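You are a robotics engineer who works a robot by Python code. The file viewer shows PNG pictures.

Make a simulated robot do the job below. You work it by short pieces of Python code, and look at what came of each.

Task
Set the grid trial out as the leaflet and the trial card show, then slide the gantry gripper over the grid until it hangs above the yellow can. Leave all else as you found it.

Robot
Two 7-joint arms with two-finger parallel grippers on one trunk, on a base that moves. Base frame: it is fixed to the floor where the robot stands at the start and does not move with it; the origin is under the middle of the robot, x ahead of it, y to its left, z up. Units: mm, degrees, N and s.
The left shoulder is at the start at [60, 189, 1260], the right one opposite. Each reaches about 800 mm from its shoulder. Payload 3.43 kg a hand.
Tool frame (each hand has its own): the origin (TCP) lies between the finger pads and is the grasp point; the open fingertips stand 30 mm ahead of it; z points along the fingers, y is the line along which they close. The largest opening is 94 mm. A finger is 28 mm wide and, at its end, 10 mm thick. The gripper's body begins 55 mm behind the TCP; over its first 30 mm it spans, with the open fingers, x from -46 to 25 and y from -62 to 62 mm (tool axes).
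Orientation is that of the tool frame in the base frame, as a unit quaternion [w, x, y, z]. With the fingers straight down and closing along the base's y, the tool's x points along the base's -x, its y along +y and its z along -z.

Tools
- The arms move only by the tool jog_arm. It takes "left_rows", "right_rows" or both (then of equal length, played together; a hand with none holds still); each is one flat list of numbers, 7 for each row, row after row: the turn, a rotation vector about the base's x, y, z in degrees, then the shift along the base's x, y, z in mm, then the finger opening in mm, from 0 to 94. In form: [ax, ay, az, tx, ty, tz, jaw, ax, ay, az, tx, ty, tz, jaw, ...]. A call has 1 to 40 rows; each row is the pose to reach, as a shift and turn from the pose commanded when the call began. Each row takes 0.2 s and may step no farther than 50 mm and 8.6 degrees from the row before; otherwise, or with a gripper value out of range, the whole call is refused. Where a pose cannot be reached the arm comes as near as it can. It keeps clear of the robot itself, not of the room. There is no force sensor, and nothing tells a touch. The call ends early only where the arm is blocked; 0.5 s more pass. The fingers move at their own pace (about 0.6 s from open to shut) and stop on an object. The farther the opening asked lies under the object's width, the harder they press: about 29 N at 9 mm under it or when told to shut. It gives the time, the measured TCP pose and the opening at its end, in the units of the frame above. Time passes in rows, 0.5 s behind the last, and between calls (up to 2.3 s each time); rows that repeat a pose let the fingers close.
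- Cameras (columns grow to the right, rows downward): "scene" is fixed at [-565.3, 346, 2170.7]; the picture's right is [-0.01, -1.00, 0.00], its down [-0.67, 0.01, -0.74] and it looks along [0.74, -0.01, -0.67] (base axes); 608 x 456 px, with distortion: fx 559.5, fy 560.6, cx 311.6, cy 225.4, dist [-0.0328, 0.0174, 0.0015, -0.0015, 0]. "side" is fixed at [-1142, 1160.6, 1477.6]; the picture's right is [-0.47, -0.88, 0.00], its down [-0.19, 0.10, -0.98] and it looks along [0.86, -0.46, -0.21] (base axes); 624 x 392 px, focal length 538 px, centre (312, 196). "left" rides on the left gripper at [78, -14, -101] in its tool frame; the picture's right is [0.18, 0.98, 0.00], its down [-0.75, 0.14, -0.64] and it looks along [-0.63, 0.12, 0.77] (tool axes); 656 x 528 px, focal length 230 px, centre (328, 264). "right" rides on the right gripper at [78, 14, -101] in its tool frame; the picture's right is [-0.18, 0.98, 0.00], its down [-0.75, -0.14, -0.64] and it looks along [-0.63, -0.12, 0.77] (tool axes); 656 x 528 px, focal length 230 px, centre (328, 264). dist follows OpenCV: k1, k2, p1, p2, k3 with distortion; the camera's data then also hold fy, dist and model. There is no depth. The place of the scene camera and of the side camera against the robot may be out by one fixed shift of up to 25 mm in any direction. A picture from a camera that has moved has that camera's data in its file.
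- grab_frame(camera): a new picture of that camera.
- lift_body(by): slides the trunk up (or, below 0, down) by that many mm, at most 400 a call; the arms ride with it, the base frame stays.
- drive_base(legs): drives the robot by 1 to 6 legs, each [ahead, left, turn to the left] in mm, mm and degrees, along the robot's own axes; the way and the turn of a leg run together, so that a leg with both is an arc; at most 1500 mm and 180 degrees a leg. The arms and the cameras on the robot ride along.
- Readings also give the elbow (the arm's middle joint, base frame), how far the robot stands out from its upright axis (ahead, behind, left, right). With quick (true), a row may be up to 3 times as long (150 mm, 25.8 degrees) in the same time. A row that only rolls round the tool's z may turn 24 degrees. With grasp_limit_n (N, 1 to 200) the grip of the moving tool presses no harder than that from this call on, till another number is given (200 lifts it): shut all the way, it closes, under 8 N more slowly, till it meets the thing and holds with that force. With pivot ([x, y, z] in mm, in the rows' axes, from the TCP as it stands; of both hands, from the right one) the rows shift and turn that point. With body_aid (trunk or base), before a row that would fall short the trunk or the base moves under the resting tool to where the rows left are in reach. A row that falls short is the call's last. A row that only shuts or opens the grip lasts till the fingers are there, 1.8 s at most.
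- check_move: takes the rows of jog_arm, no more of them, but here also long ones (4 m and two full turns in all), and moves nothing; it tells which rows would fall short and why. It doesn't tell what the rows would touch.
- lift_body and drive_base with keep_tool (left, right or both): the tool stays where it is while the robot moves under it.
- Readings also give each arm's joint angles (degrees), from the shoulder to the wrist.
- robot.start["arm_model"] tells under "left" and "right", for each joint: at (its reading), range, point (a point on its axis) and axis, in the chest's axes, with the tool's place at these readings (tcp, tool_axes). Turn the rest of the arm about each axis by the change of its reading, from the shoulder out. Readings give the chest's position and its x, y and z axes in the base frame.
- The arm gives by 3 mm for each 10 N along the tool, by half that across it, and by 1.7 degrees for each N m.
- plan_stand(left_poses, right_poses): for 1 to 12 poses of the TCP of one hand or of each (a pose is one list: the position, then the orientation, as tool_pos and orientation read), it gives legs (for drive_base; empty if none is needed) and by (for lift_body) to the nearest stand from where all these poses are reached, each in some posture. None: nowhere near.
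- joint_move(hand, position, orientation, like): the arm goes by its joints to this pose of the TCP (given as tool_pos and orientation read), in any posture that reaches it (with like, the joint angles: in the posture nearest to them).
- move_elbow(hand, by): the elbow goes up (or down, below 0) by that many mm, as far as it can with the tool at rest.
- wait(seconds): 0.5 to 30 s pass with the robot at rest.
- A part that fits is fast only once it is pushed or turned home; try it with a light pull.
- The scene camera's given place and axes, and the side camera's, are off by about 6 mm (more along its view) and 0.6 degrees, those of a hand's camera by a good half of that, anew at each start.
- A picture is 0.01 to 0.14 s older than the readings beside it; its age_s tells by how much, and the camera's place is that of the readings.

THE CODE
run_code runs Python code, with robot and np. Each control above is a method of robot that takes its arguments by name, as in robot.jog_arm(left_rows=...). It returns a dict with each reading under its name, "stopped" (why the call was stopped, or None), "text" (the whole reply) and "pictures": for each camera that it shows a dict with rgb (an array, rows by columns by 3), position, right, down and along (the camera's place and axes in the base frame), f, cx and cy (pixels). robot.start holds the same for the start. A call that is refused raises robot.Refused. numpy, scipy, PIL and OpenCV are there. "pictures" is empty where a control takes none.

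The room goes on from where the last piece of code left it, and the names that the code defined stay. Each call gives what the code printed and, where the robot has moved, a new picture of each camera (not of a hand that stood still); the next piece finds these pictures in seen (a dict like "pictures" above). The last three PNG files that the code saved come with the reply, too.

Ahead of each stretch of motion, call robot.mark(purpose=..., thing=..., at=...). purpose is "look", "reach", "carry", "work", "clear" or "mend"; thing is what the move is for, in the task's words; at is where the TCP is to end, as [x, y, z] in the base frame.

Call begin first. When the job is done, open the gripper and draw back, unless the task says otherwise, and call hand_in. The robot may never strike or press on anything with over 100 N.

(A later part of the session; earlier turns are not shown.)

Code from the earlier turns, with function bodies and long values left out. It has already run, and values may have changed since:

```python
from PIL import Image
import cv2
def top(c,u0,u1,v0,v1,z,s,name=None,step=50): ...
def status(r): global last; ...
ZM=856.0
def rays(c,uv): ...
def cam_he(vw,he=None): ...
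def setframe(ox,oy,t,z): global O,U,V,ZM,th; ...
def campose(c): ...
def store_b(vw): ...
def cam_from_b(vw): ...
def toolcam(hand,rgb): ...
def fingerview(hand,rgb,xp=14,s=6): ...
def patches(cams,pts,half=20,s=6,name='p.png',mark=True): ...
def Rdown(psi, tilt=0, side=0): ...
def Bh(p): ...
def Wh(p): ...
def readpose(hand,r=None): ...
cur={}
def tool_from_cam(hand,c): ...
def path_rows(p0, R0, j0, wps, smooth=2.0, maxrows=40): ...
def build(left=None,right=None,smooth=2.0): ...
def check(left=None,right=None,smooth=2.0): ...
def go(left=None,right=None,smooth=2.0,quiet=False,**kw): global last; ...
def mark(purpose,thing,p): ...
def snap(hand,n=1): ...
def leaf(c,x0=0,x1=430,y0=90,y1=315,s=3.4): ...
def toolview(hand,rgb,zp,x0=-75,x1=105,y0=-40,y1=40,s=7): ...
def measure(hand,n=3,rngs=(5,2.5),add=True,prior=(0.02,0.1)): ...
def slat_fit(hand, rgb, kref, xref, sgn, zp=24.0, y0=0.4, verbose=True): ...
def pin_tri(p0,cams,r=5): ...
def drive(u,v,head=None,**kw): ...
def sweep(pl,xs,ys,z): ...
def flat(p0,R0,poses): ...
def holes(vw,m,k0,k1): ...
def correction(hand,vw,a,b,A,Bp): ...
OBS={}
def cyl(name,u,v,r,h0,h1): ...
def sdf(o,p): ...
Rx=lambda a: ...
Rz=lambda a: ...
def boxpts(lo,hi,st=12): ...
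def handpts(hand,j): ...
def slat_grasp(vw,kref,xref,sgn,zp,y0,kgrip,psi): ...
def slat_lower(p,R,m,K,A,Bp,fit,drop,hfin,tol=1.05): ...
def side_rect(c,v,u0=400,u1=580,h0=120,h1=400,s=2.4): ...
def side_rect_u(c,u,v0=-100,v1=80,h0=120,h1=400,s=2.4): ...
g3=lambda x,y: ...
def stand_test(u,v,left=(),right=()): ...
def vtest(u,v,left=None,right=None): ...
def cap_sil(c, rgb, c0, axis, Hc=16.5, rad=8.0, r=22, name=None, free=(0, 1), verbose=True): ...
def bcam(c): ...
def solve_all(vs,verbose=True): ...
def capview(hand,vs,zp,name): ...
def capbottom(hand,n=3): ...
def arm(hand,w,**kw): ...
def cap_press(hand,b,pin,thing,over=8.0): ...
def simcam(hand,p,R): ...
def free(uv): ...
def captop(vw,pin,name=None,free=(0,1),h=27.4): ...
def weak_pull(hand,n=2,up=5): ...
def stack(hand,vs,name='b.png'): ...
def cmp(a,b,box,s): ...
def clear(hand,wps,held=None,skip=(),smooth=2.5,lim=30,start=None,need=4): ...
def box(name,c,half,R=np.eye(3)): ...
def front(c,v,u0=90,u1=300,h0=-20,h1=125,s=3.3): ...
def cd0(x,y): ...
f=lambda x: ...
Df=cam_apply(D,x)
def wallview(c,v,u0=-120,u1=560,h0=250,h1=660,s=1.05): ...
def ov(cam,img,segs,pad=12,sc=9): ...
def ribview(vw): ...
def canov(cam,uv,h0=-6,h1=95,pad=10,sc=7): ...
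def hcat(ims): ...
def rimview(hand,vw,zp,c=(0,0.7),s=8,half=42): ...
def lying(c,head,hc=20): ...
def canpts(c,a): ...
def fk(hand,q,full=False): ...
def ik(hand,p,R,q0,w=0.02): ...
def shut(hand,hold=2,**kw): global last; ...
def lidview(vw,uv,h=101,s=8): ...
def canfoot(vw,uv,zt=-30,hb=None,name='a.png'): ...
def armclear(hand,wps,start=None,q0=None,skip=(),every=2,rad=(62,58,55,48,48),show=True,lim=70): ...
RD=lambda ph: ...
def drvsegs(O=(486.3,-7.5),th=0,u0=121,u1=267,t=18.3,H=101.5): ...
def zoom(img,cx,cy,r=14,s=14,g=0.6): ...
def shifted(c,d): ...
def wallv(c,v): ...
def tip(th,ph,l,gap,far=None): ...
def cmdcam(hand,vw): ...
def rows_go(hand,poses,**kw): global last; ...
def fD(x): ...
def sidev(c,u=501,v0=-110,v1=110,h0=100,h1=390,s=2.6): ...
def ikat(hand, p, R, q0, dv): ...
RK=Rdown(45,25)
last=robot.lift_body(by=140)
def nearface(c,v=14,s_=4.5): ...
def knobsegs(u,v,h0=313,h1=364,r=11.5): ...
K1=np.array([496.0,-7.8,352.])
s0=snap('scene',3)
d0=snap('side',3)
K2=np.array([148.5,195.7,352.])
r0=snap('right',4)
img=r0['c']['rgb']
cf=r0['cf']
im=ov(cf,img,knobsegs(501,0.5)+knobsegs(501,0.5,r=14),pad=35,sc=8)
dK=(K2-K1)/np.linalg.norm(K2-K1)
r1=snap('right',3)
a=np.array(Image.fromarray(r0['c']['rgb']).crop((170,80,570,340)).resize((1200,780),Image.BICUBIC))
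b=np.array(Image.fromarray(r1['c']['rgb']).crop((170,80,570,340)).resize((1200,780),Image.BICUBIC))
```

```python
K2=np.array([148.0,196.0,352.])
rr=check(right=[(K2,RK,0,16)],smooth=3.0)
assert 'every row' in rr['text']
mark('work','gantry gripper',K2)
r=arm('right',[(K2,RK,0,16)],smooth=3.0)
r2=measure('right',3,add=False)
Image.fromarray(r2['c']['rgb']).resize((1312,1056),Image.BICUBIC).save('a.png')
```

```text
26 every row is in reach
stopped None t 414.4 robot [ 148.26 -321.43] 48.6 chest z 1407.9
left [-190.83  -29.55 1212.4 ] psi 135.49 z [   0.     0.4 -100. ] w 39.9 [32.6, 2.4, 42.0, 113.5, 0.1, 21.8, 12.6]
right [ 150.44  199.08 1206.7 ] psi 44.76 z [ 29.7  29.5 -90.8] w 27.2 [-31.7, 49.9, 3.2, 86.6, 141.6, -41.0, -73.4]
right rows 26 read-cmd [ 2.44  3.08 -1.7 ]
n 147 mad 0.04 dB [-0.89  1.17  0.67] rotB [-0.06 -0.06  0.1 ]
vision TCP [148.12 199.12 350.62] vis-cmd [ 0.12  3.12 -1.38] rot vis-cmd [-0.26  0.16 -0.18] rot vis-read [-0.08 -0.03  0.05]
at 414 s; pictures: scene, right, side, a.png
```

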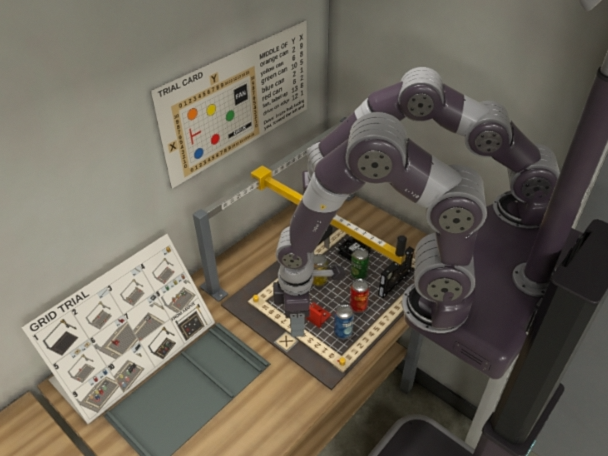

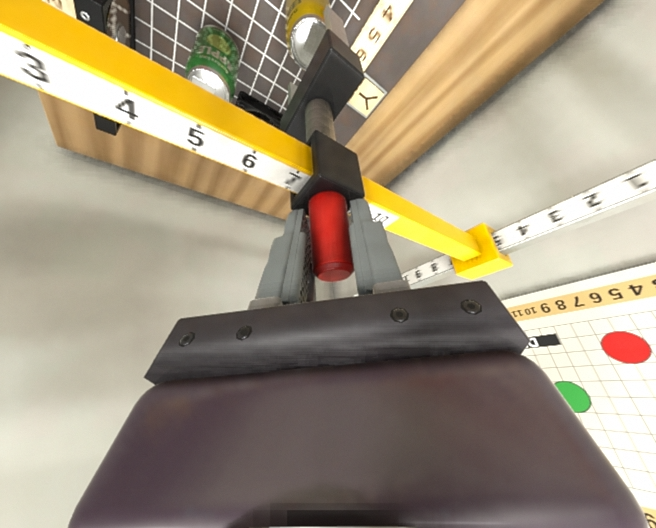

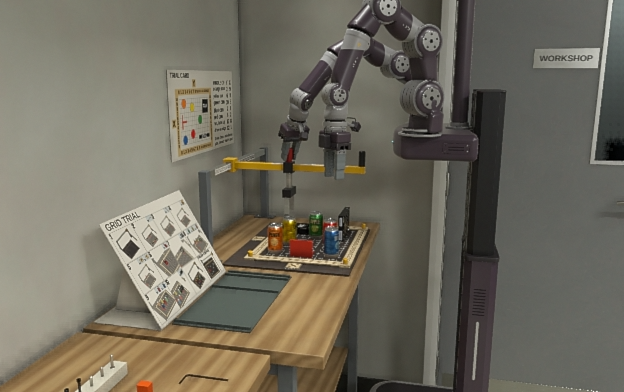

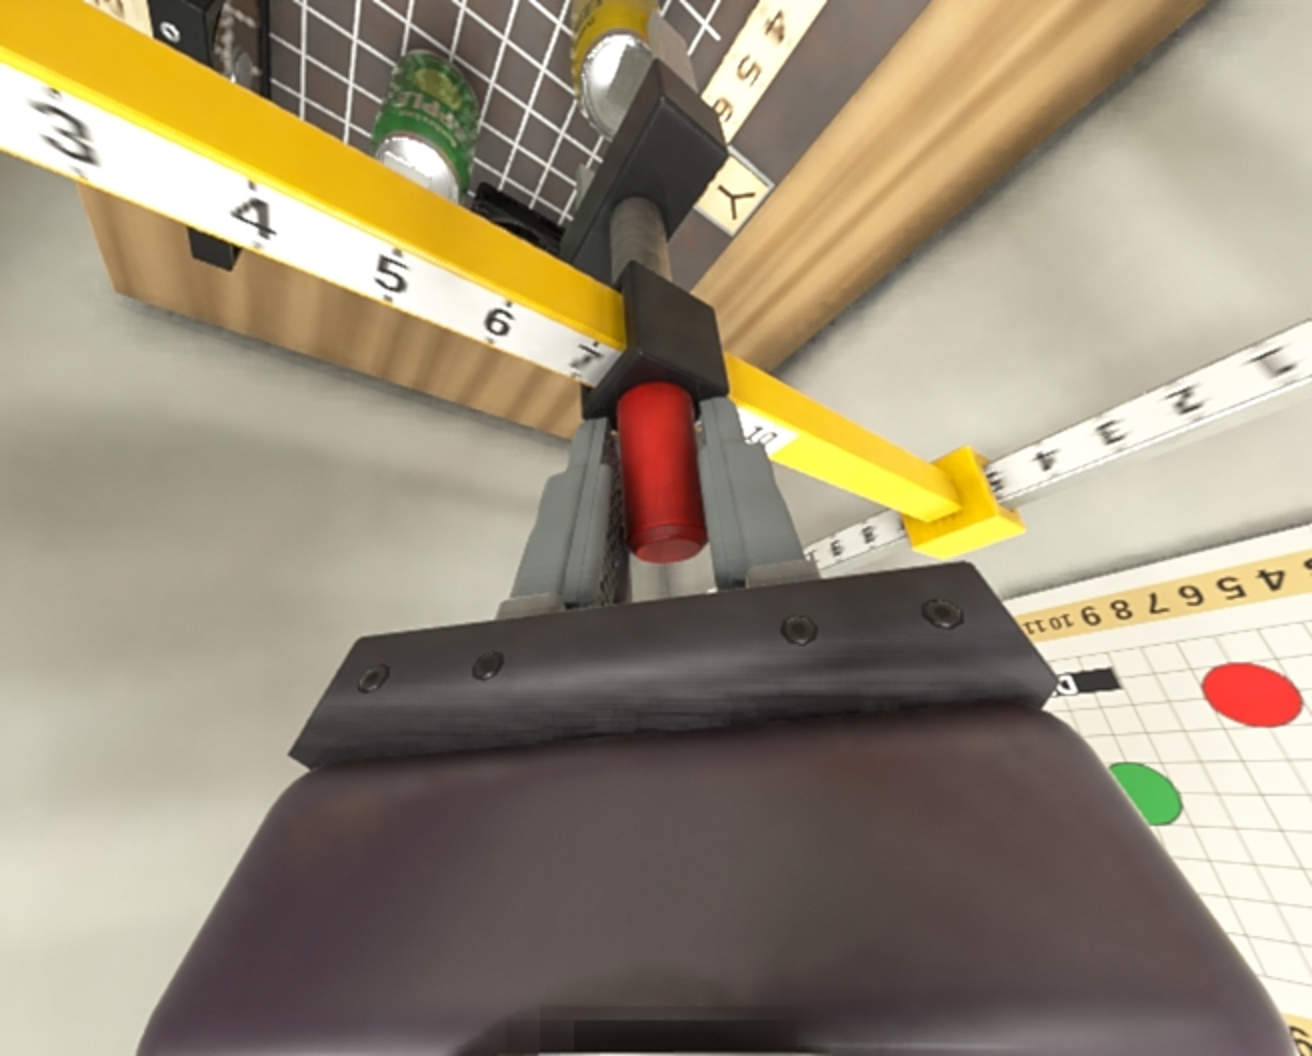

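```python
cf=r2['cf'];img=r2['c']['rgb']
a=top(cf,120,190,60,290,ZM+304,5,step=0)
for k in range(3,12):
    y=int(round((290-25.4*k)*5));cv2.line(a,(0,y),(60,y),(255,0,255),1);cv2.putText(a,str(k),(2,y-3),0,0.5,(255,0,255),1)
x=int(round((152.4-120)*5));cv2.line(a,(x,0),(x,1150),(0,255,255),1)
b=top(cf,120,190,60,290,ZM+311,5,step=10)
Image.fromarray(np.hstack([a,b])).save('a.png')
def bsegs(c,hf):
    c=np.array(c,float);o=[]
    for s in (-1,1):
        o.append([c+np.array(hf)*[x,y,s] for x,y in ((-1,-1),(1,-1),(1,1),(-1,1),(-1,-1))])
    for x,y in ((-1,-1),(1,-1),(1,1),(-1,1)):o.append([c+np.array(hf)*[x,y,-1],c+np.array(hf)*[x,y,1]])
    return o
def gsegs(u,v):
    return knobsegs(u,v,311,361,12)+bsegs((u,v,292),(17,17,19))+bsegs((u,v,202),(39,13,14))+[[(u,v,311),(u,v,101)]]
sg=gsegs(152.4,203.2)+knobsegs(154,204.3,101,101,22.3)
Image.fromarray(ov(cf,img,sg,pad=10,sc=4)).save('b.png')
d1=snap('side',6);dd=dict(Df);dd['rgb']=d1['rgb']
i1=ov(dd,d1['rgb'],sg,pad=14,sc=9)
i2=ov(dd,d1['rgb'],[[(152.4,203.2,361),(152.4,203.2,361)],[(154,204.3,101),(154,204.3,101)]]+[[p,p] for s_ in sg for p in s_[:0]],pad=24,sc=8)
H=max(i1.shape[0],i2.shape[0])
Image.fromarray(np.hstack([np.pad(i,((0,H-i.shape[0]),(0,0),(0,0))) for i in (i1,i2)])).save('c.png')
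```

```text
at 414 s; pictures: a.png, b.png, c.png
```

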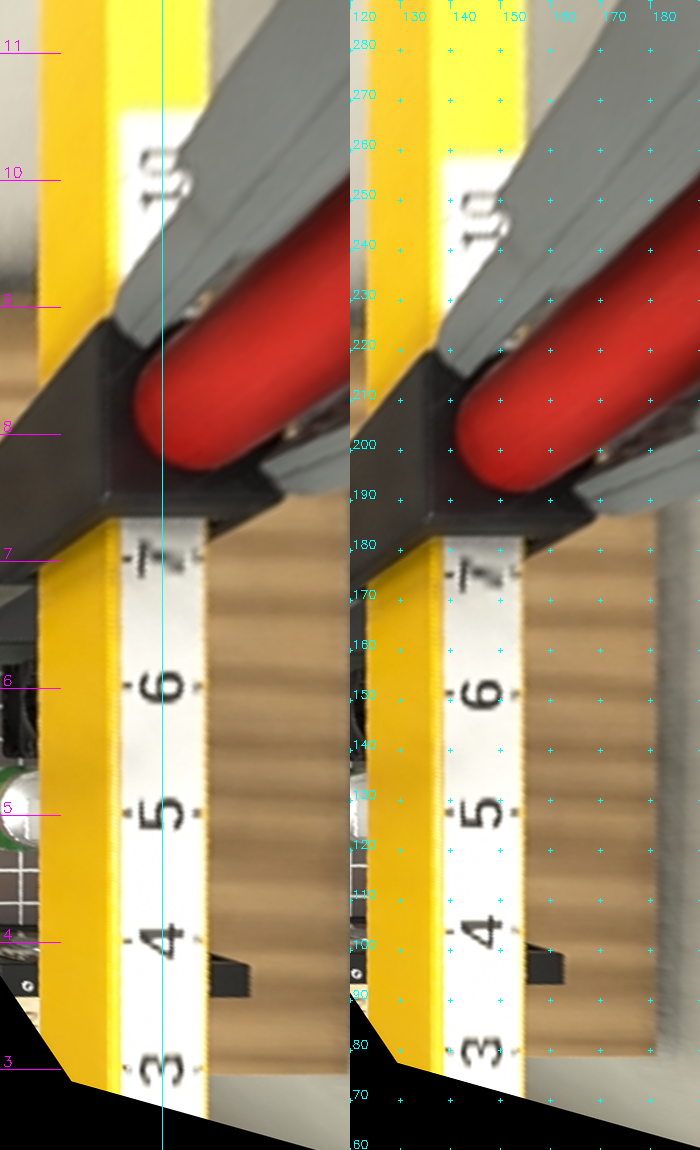

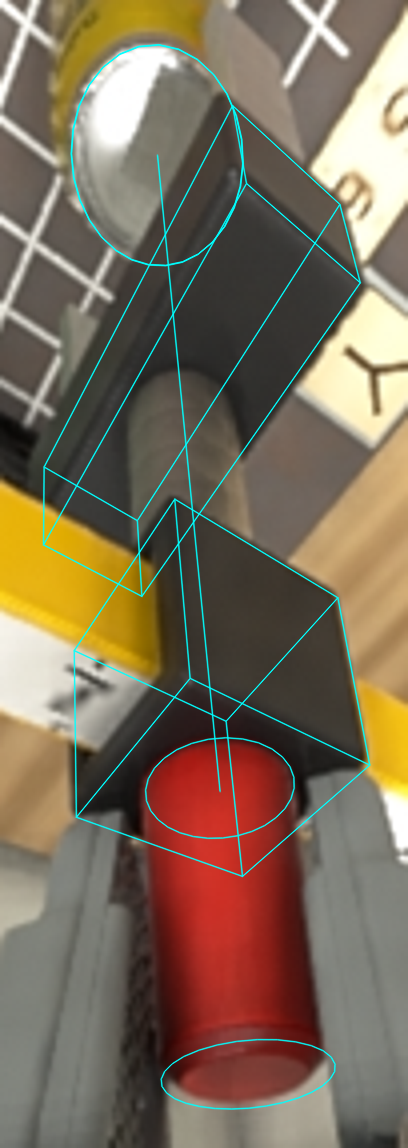

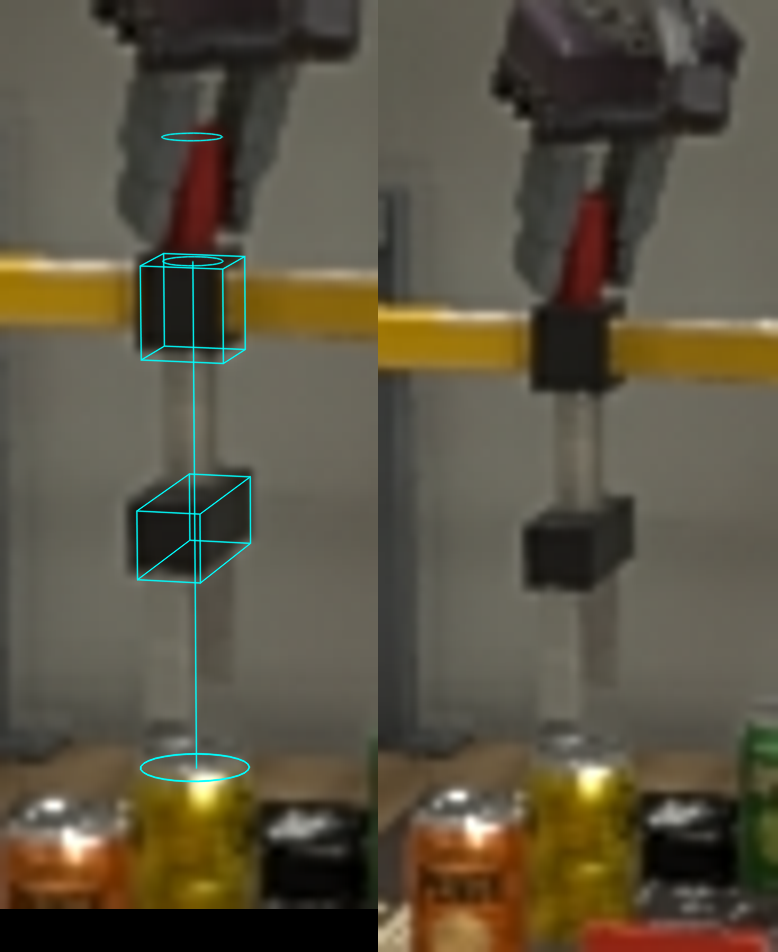

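```python
gu,gv=152.6,203.5
I3=np.eye(3)
OBS['garm']=('b',np.array([gu,182,294.]),np.array([10,260,11.]),I3)
OBS['redknob']=('c',np.array([gu,gv,337.]),12,26.0)
OBS['blackknob']=('c',np.array([gu,-62,330.]),12,25.0)
OBS['ggrip']=('b',np.array([gu,gv,202.]),np.array([39,15,14.]),I3)
OBS['gfing']=('b',np.array([gu,gv,159.]),np.array([38,9,29.]),I3)
OBS['gcol']=('c',np.array([gu,gv,246.]),11,30.0)
OBS['gcar']=('b',np.array([gu,gv,292.]),np.array([17,17,19.]),I3)
zt=RK[:,2]
A=K2-zt*60
for E,RE in [(K2-zt*120,RK),(np.array([160,110,450.]),RK),(np.array([200,90,450.]),Rdown(45,15)),(np.array([220,70,450.]),Rdown(45,10))]:
    w=[(A,RK,60,22),(E,RE,60,32)]
    print(E);check(right=w,smooth=2.5)
    try:clear('right',w,start=(K2+[0.1,3.1,-1.4],RK,60),lim=40)
    except AssertionError as e:print(e)
```

```text
[112.14 160.14 460.76]
8 every row is in reach
rows 8 clearances {('hand', 'garm'): (16.9, 1), ('hand', 'redknob'): (17.0, 3), ('hand', 'gcar'): (14.0, 1)}
[160. 110. 450.]
8 every row is in reach
rows 9 clearances {('hand', 'garm'): (16.9, 1), ('hand', 'redknob'): (17.0, 3), ('hand', 'gcar'): (14.0, 1)}
[200.  90. 450.]
9 every row is in reach
rows 10 clearances {('hand', 'garm'): (17.0, 1), ('hand', 'redknob'): (17.0, 3), ('hand', 'gcar'): (14.1, 1)}
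[220.  70. 450.]
10 every row is in reach
rows 10 clearances {('hand', 'garm'): (17.4, 1), ('hand', 'redknob'): (16.7, 3), ('hand', 'gcar'): (14.5, 1)}
at 414 s; pictures: scene, side
```

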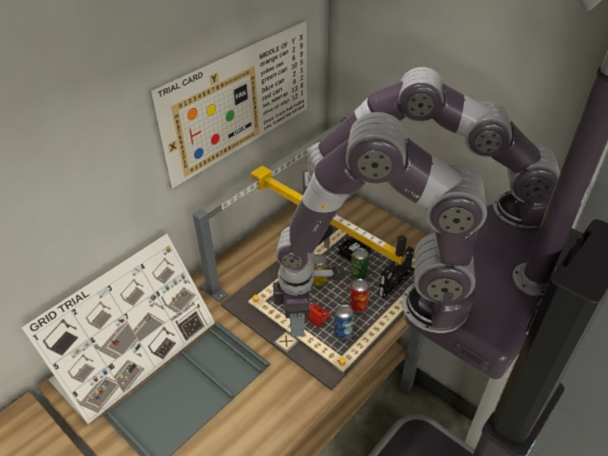

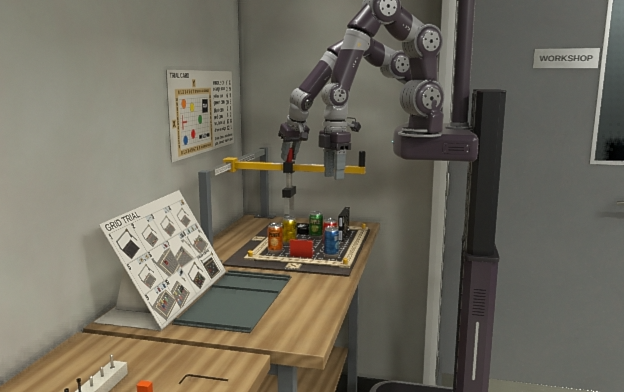

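```python
E=np.array([220,70,450.]);RE=Rdown(45,10)
mark('clear','gantry gripper',E)
last=robot.jog_arm(right_rows=[0,0,0,0,0,0,64]);cur['right']=(cur['right'][0],cur['right'][1],64)
print('width',last['right_width'],last['stopped'])
assert last['right_width']>55
r=arm('right',[(A,RK,64,22),(E,RE,64,32)],smooth=2.5)
r3=measure('right',4,add=False)
Image.fromarray(r3['c']['rgb']).resize((1312,1056),Image.BICUBIC).save('a.png')
s1=snap('scene',5);d1=snap('side',5)
Image.fromarray(s1['rgb']).crop((180,120,460,400)).resize((1120,1120),Image.BICUBIC).save('b.png')
Image.fromarray(d1['rgb']).crop((185,110,395,290)).resize((1260,1080),Image.BICUBIC).save('c.png')
```

```text
width 64.3 None
stopped None t 418.1 robot [ 148.26 -321.43] 48.6 chest z 1407.1
left [-190.96  -29.26 1212.2 ] psi 135.49 z [   0.     0.4 -100. ] w 39.9 [32.6, 2.4, 41.9, 113.5, 0.0, 21.9, 12.7]
right [ 222.48   72.75 1303.2 ] psi 44.92 z [ 12.4  12.7 -98.4] w 64.3 [-24.2, 17.6, 4.5, 118.5, 164.0, -36.7, -97.9]
right rows 10 read-cmd [ 2.48  2.75 -3.2 ]
n 459 mad 0.06 dB [ 1.08  1.13 -0.65] rotB [-0.12  0.16  0.1 ]
vision TCP [221.84  73.87 447.92] vis-cmd [ 1.84  3.87 -2.08] rot vis-cmd [ 0.05  0.05 -0.05] rot vis-read [-0.21  0.09 -0.  ]
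at 418 s; pictures: scene, right, side, a.png, b.png, c.png
```

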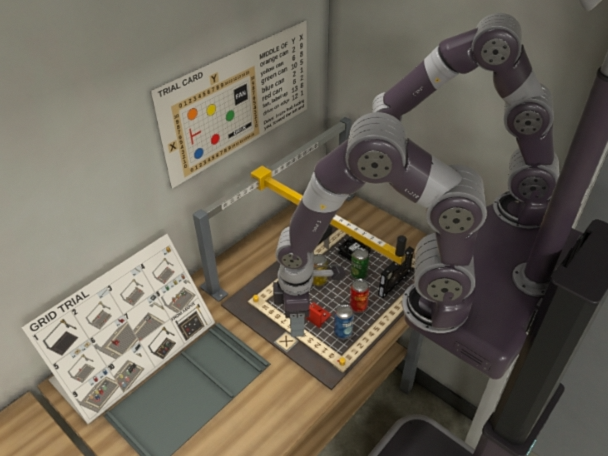

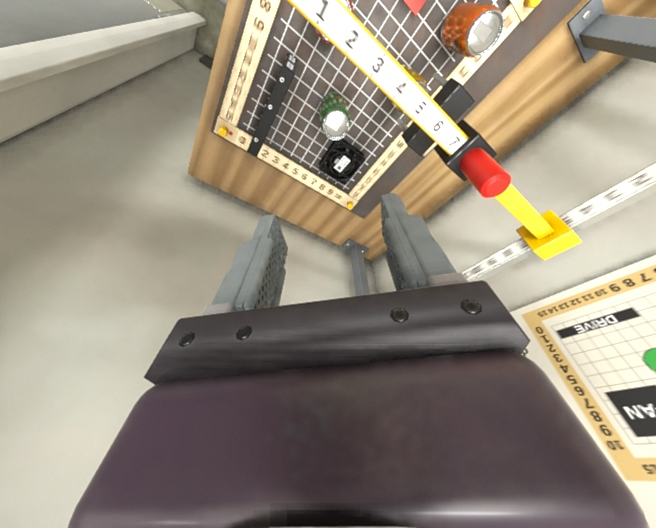

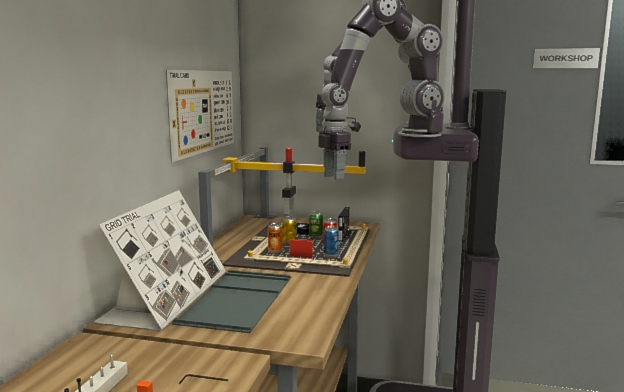

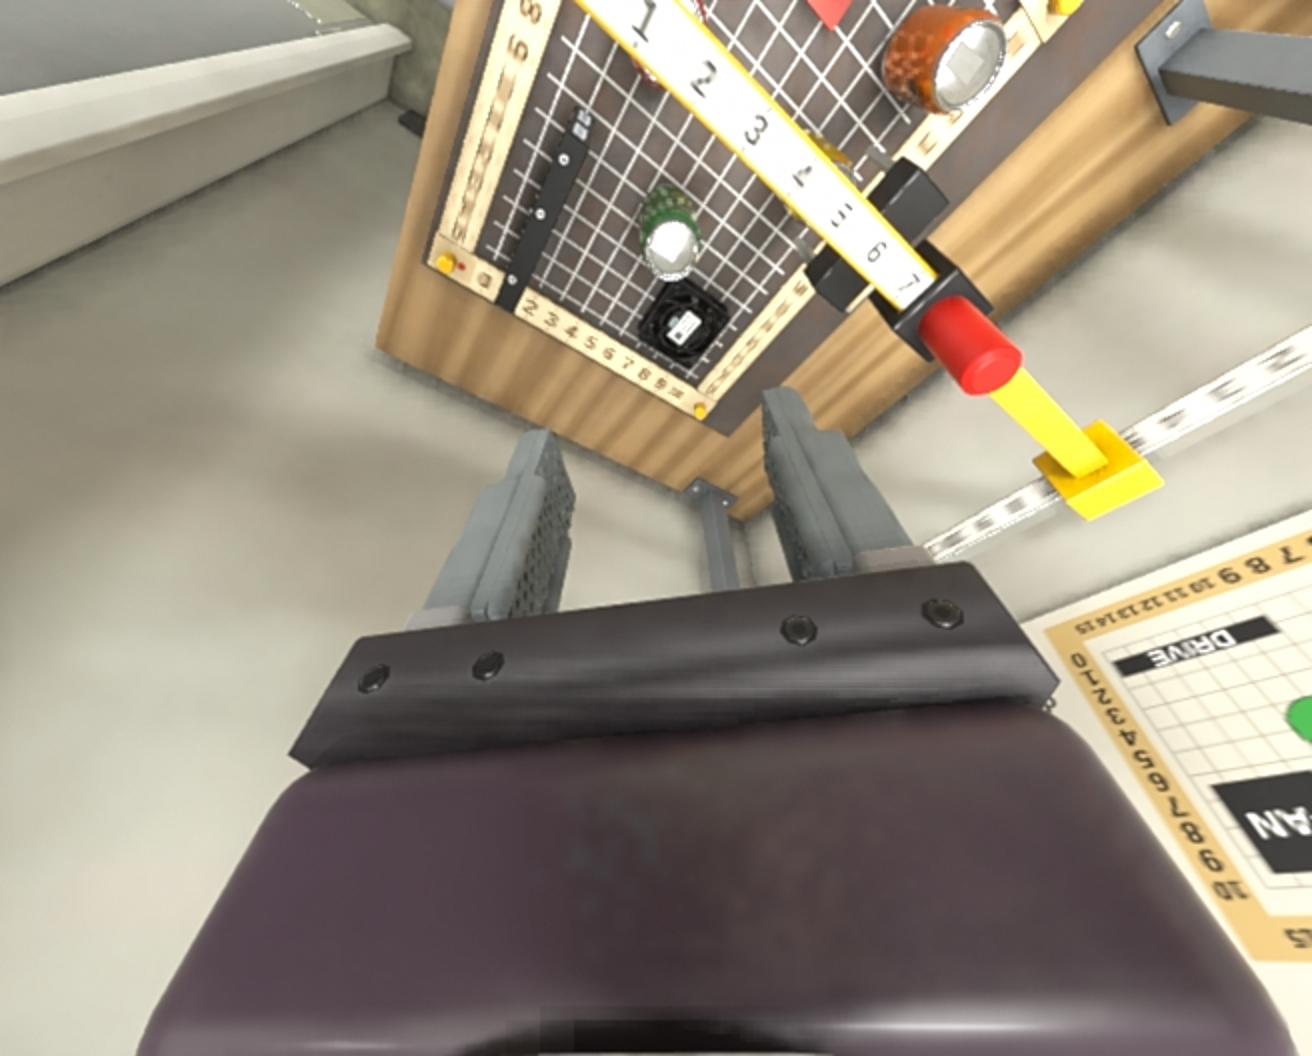

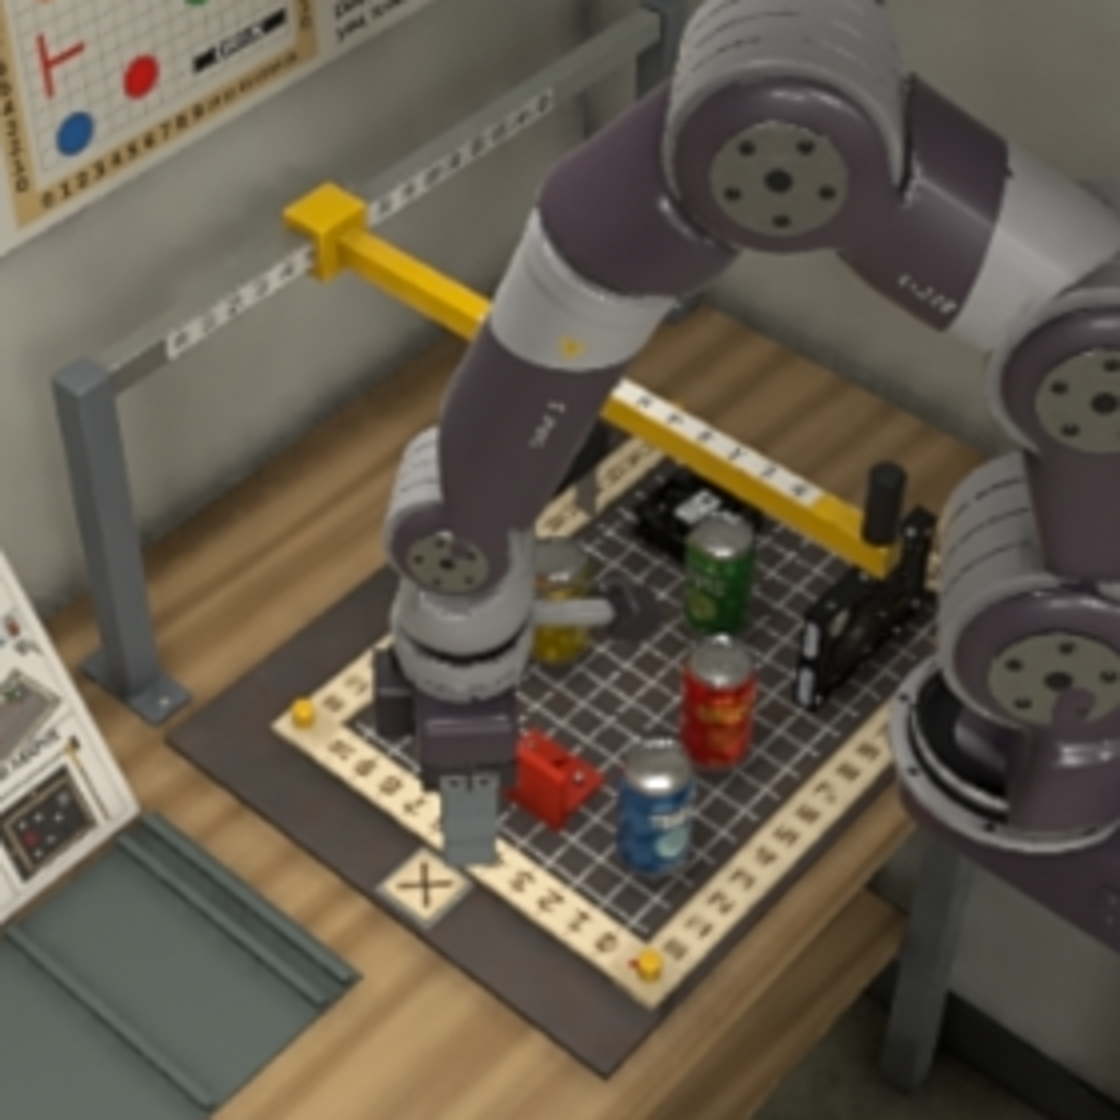

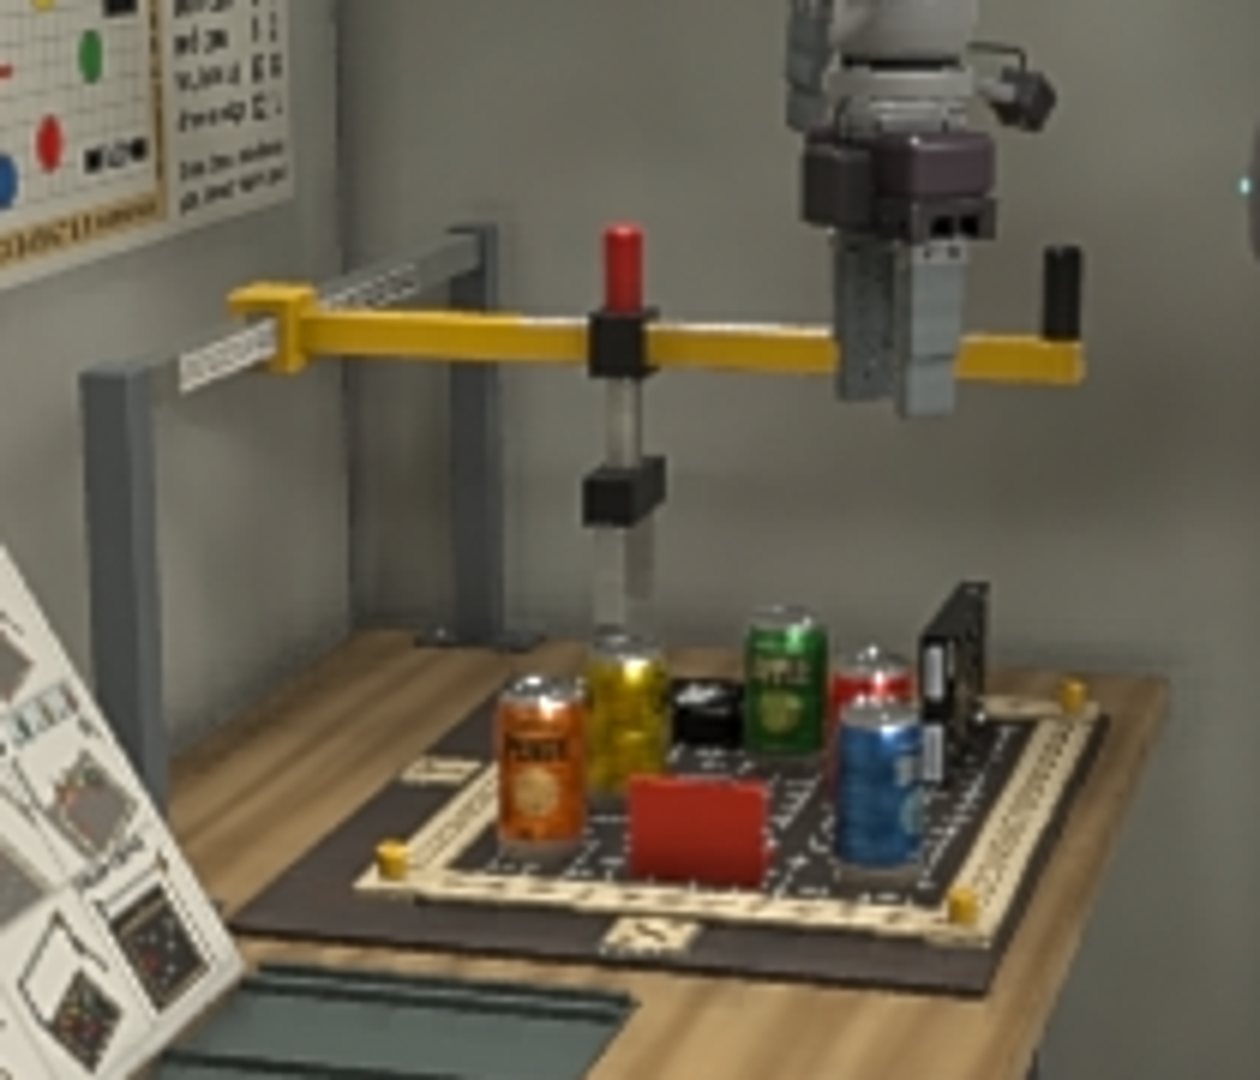

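```python
cf=r3['cf'];img=r3['c']['rgb']
a=top(cf,115,190,110,260,ZM+304,6,step=0)
for k in range(5,11):
    y=int(round((260-25.4*k)*6));cv2.line(a,(0,y),(120,y),(255,0,255),1);cv2.putText(a,str(k),(2,y-3),0,0.5,(255,0,255),1)
x=int(round((152.4-115)*6));cv2.line(a,(x,0),(x,900),(0,255,255),1)
b=top(cf,115,190,110,260,ZM+311,6,step=10)
cx_,cy_=int(round((154-115)*6)),int(round((260-204.3)*6))
cv2.rectangle(b,(cx_-102,cy_-102),(cx_+102,cy_+102),(255,0,255),1)
Image.fromarray(np.hstack([a,b])).save('a.png')
c=top(cf,-20,420,-30,290,ZM+101,2.8,step=0)
for uv in [(254,127),(50.8,228.6),(152.4,50.8),(152.4,203.2)]:
    cv2.circle(c,(int((uv[0]+20)*2.8),int((290-uv[1])*2.8)),int(22.3*2.8),(255,0,255),1,cv2.LINE_AA)
cv2.line(c,(int((304.8-73+20)*2.8),int((290-25.4)*2.8)),(int((304.8+73+20)*2.8),int((290-25.4)*2.8)),(255,0,255),1)
Image.fromarray(c).save('b.png')
Image.fromarray(s1['rgb']).resize((1216,912),Image.BICUBIC).save('c.png')
```

```text
at 418 s; pictures: a.png, b.png, c.png
```

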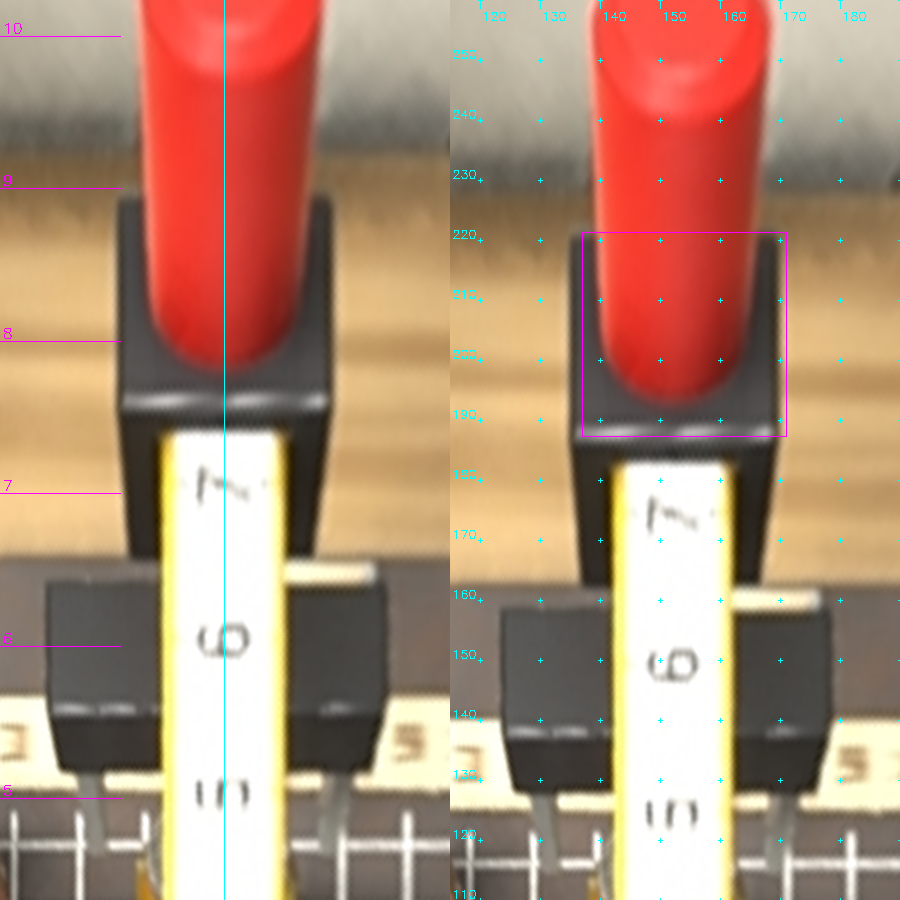

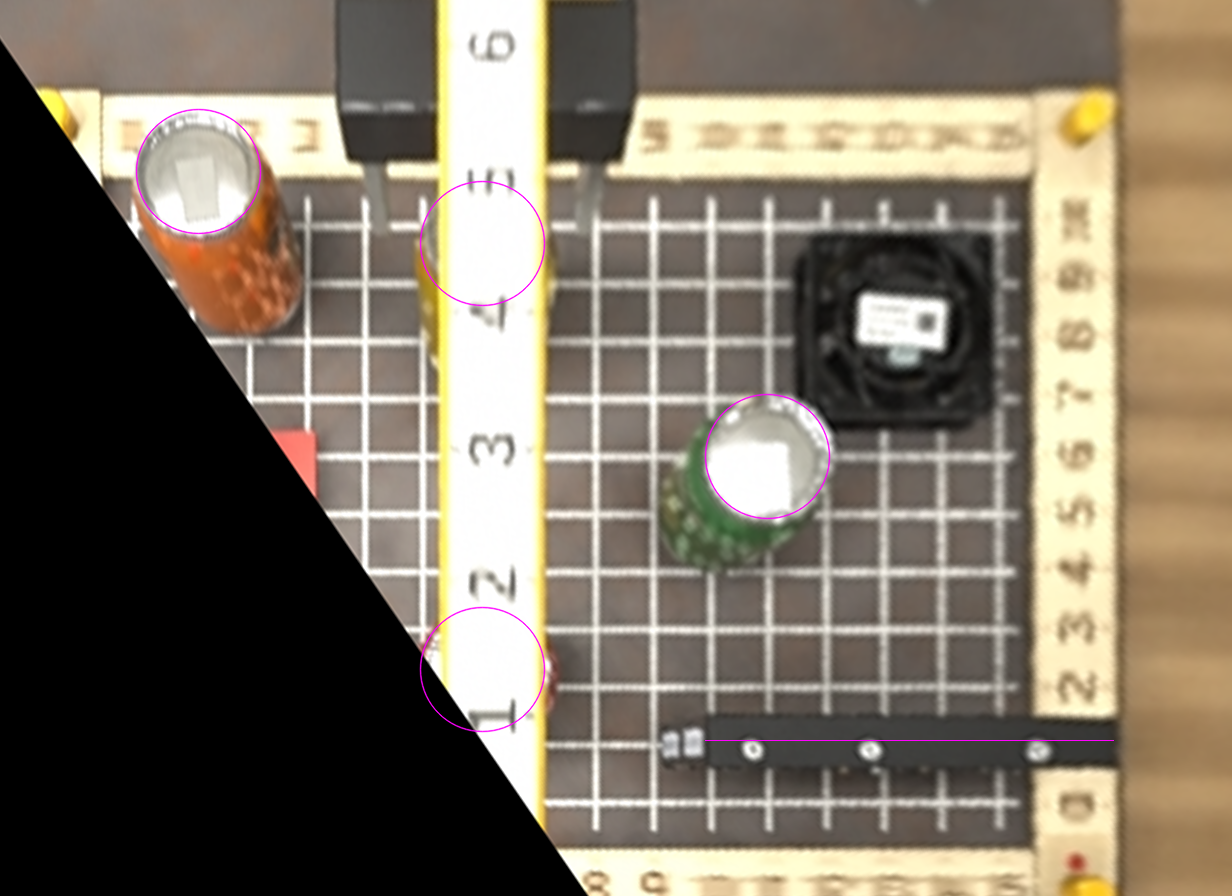

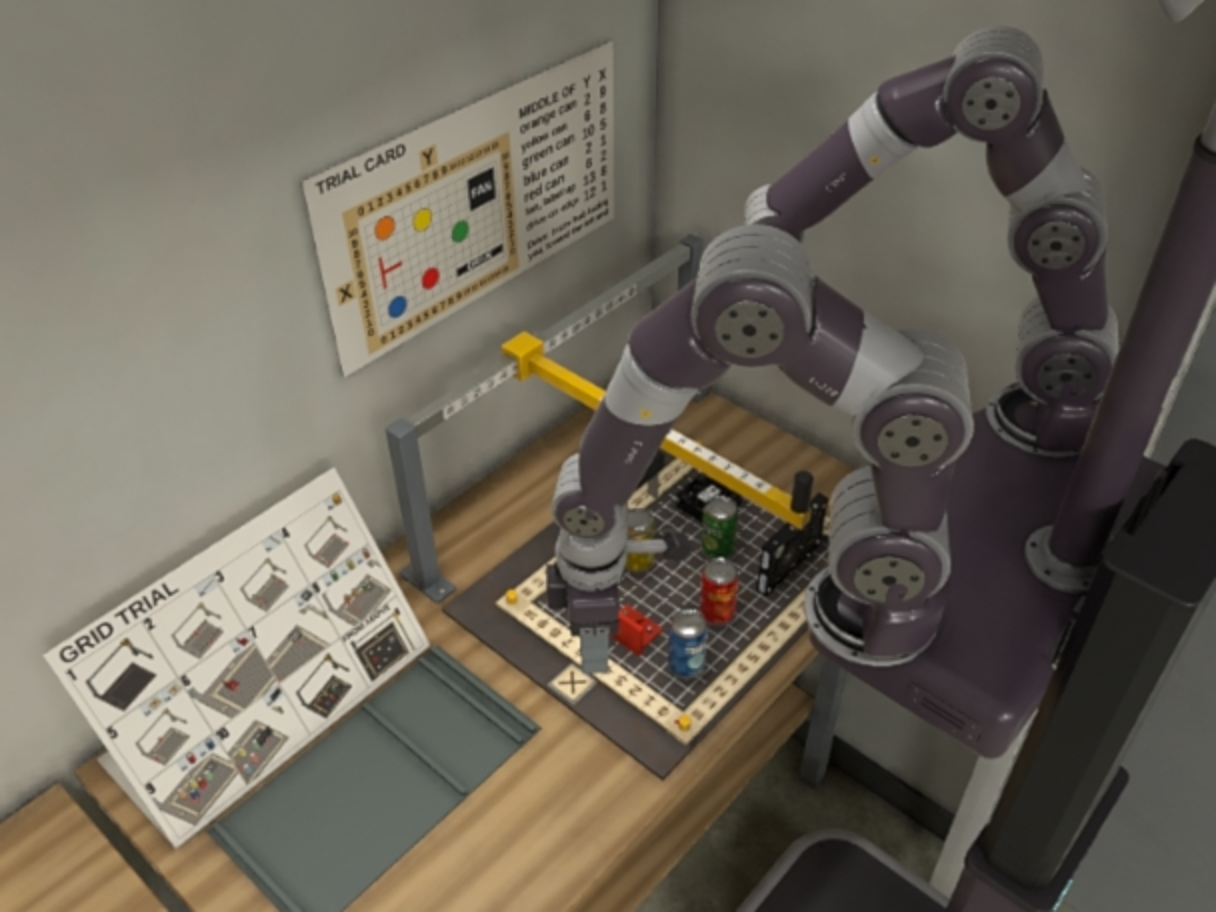

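Request:
hand_in()

```text
Handed in.
```

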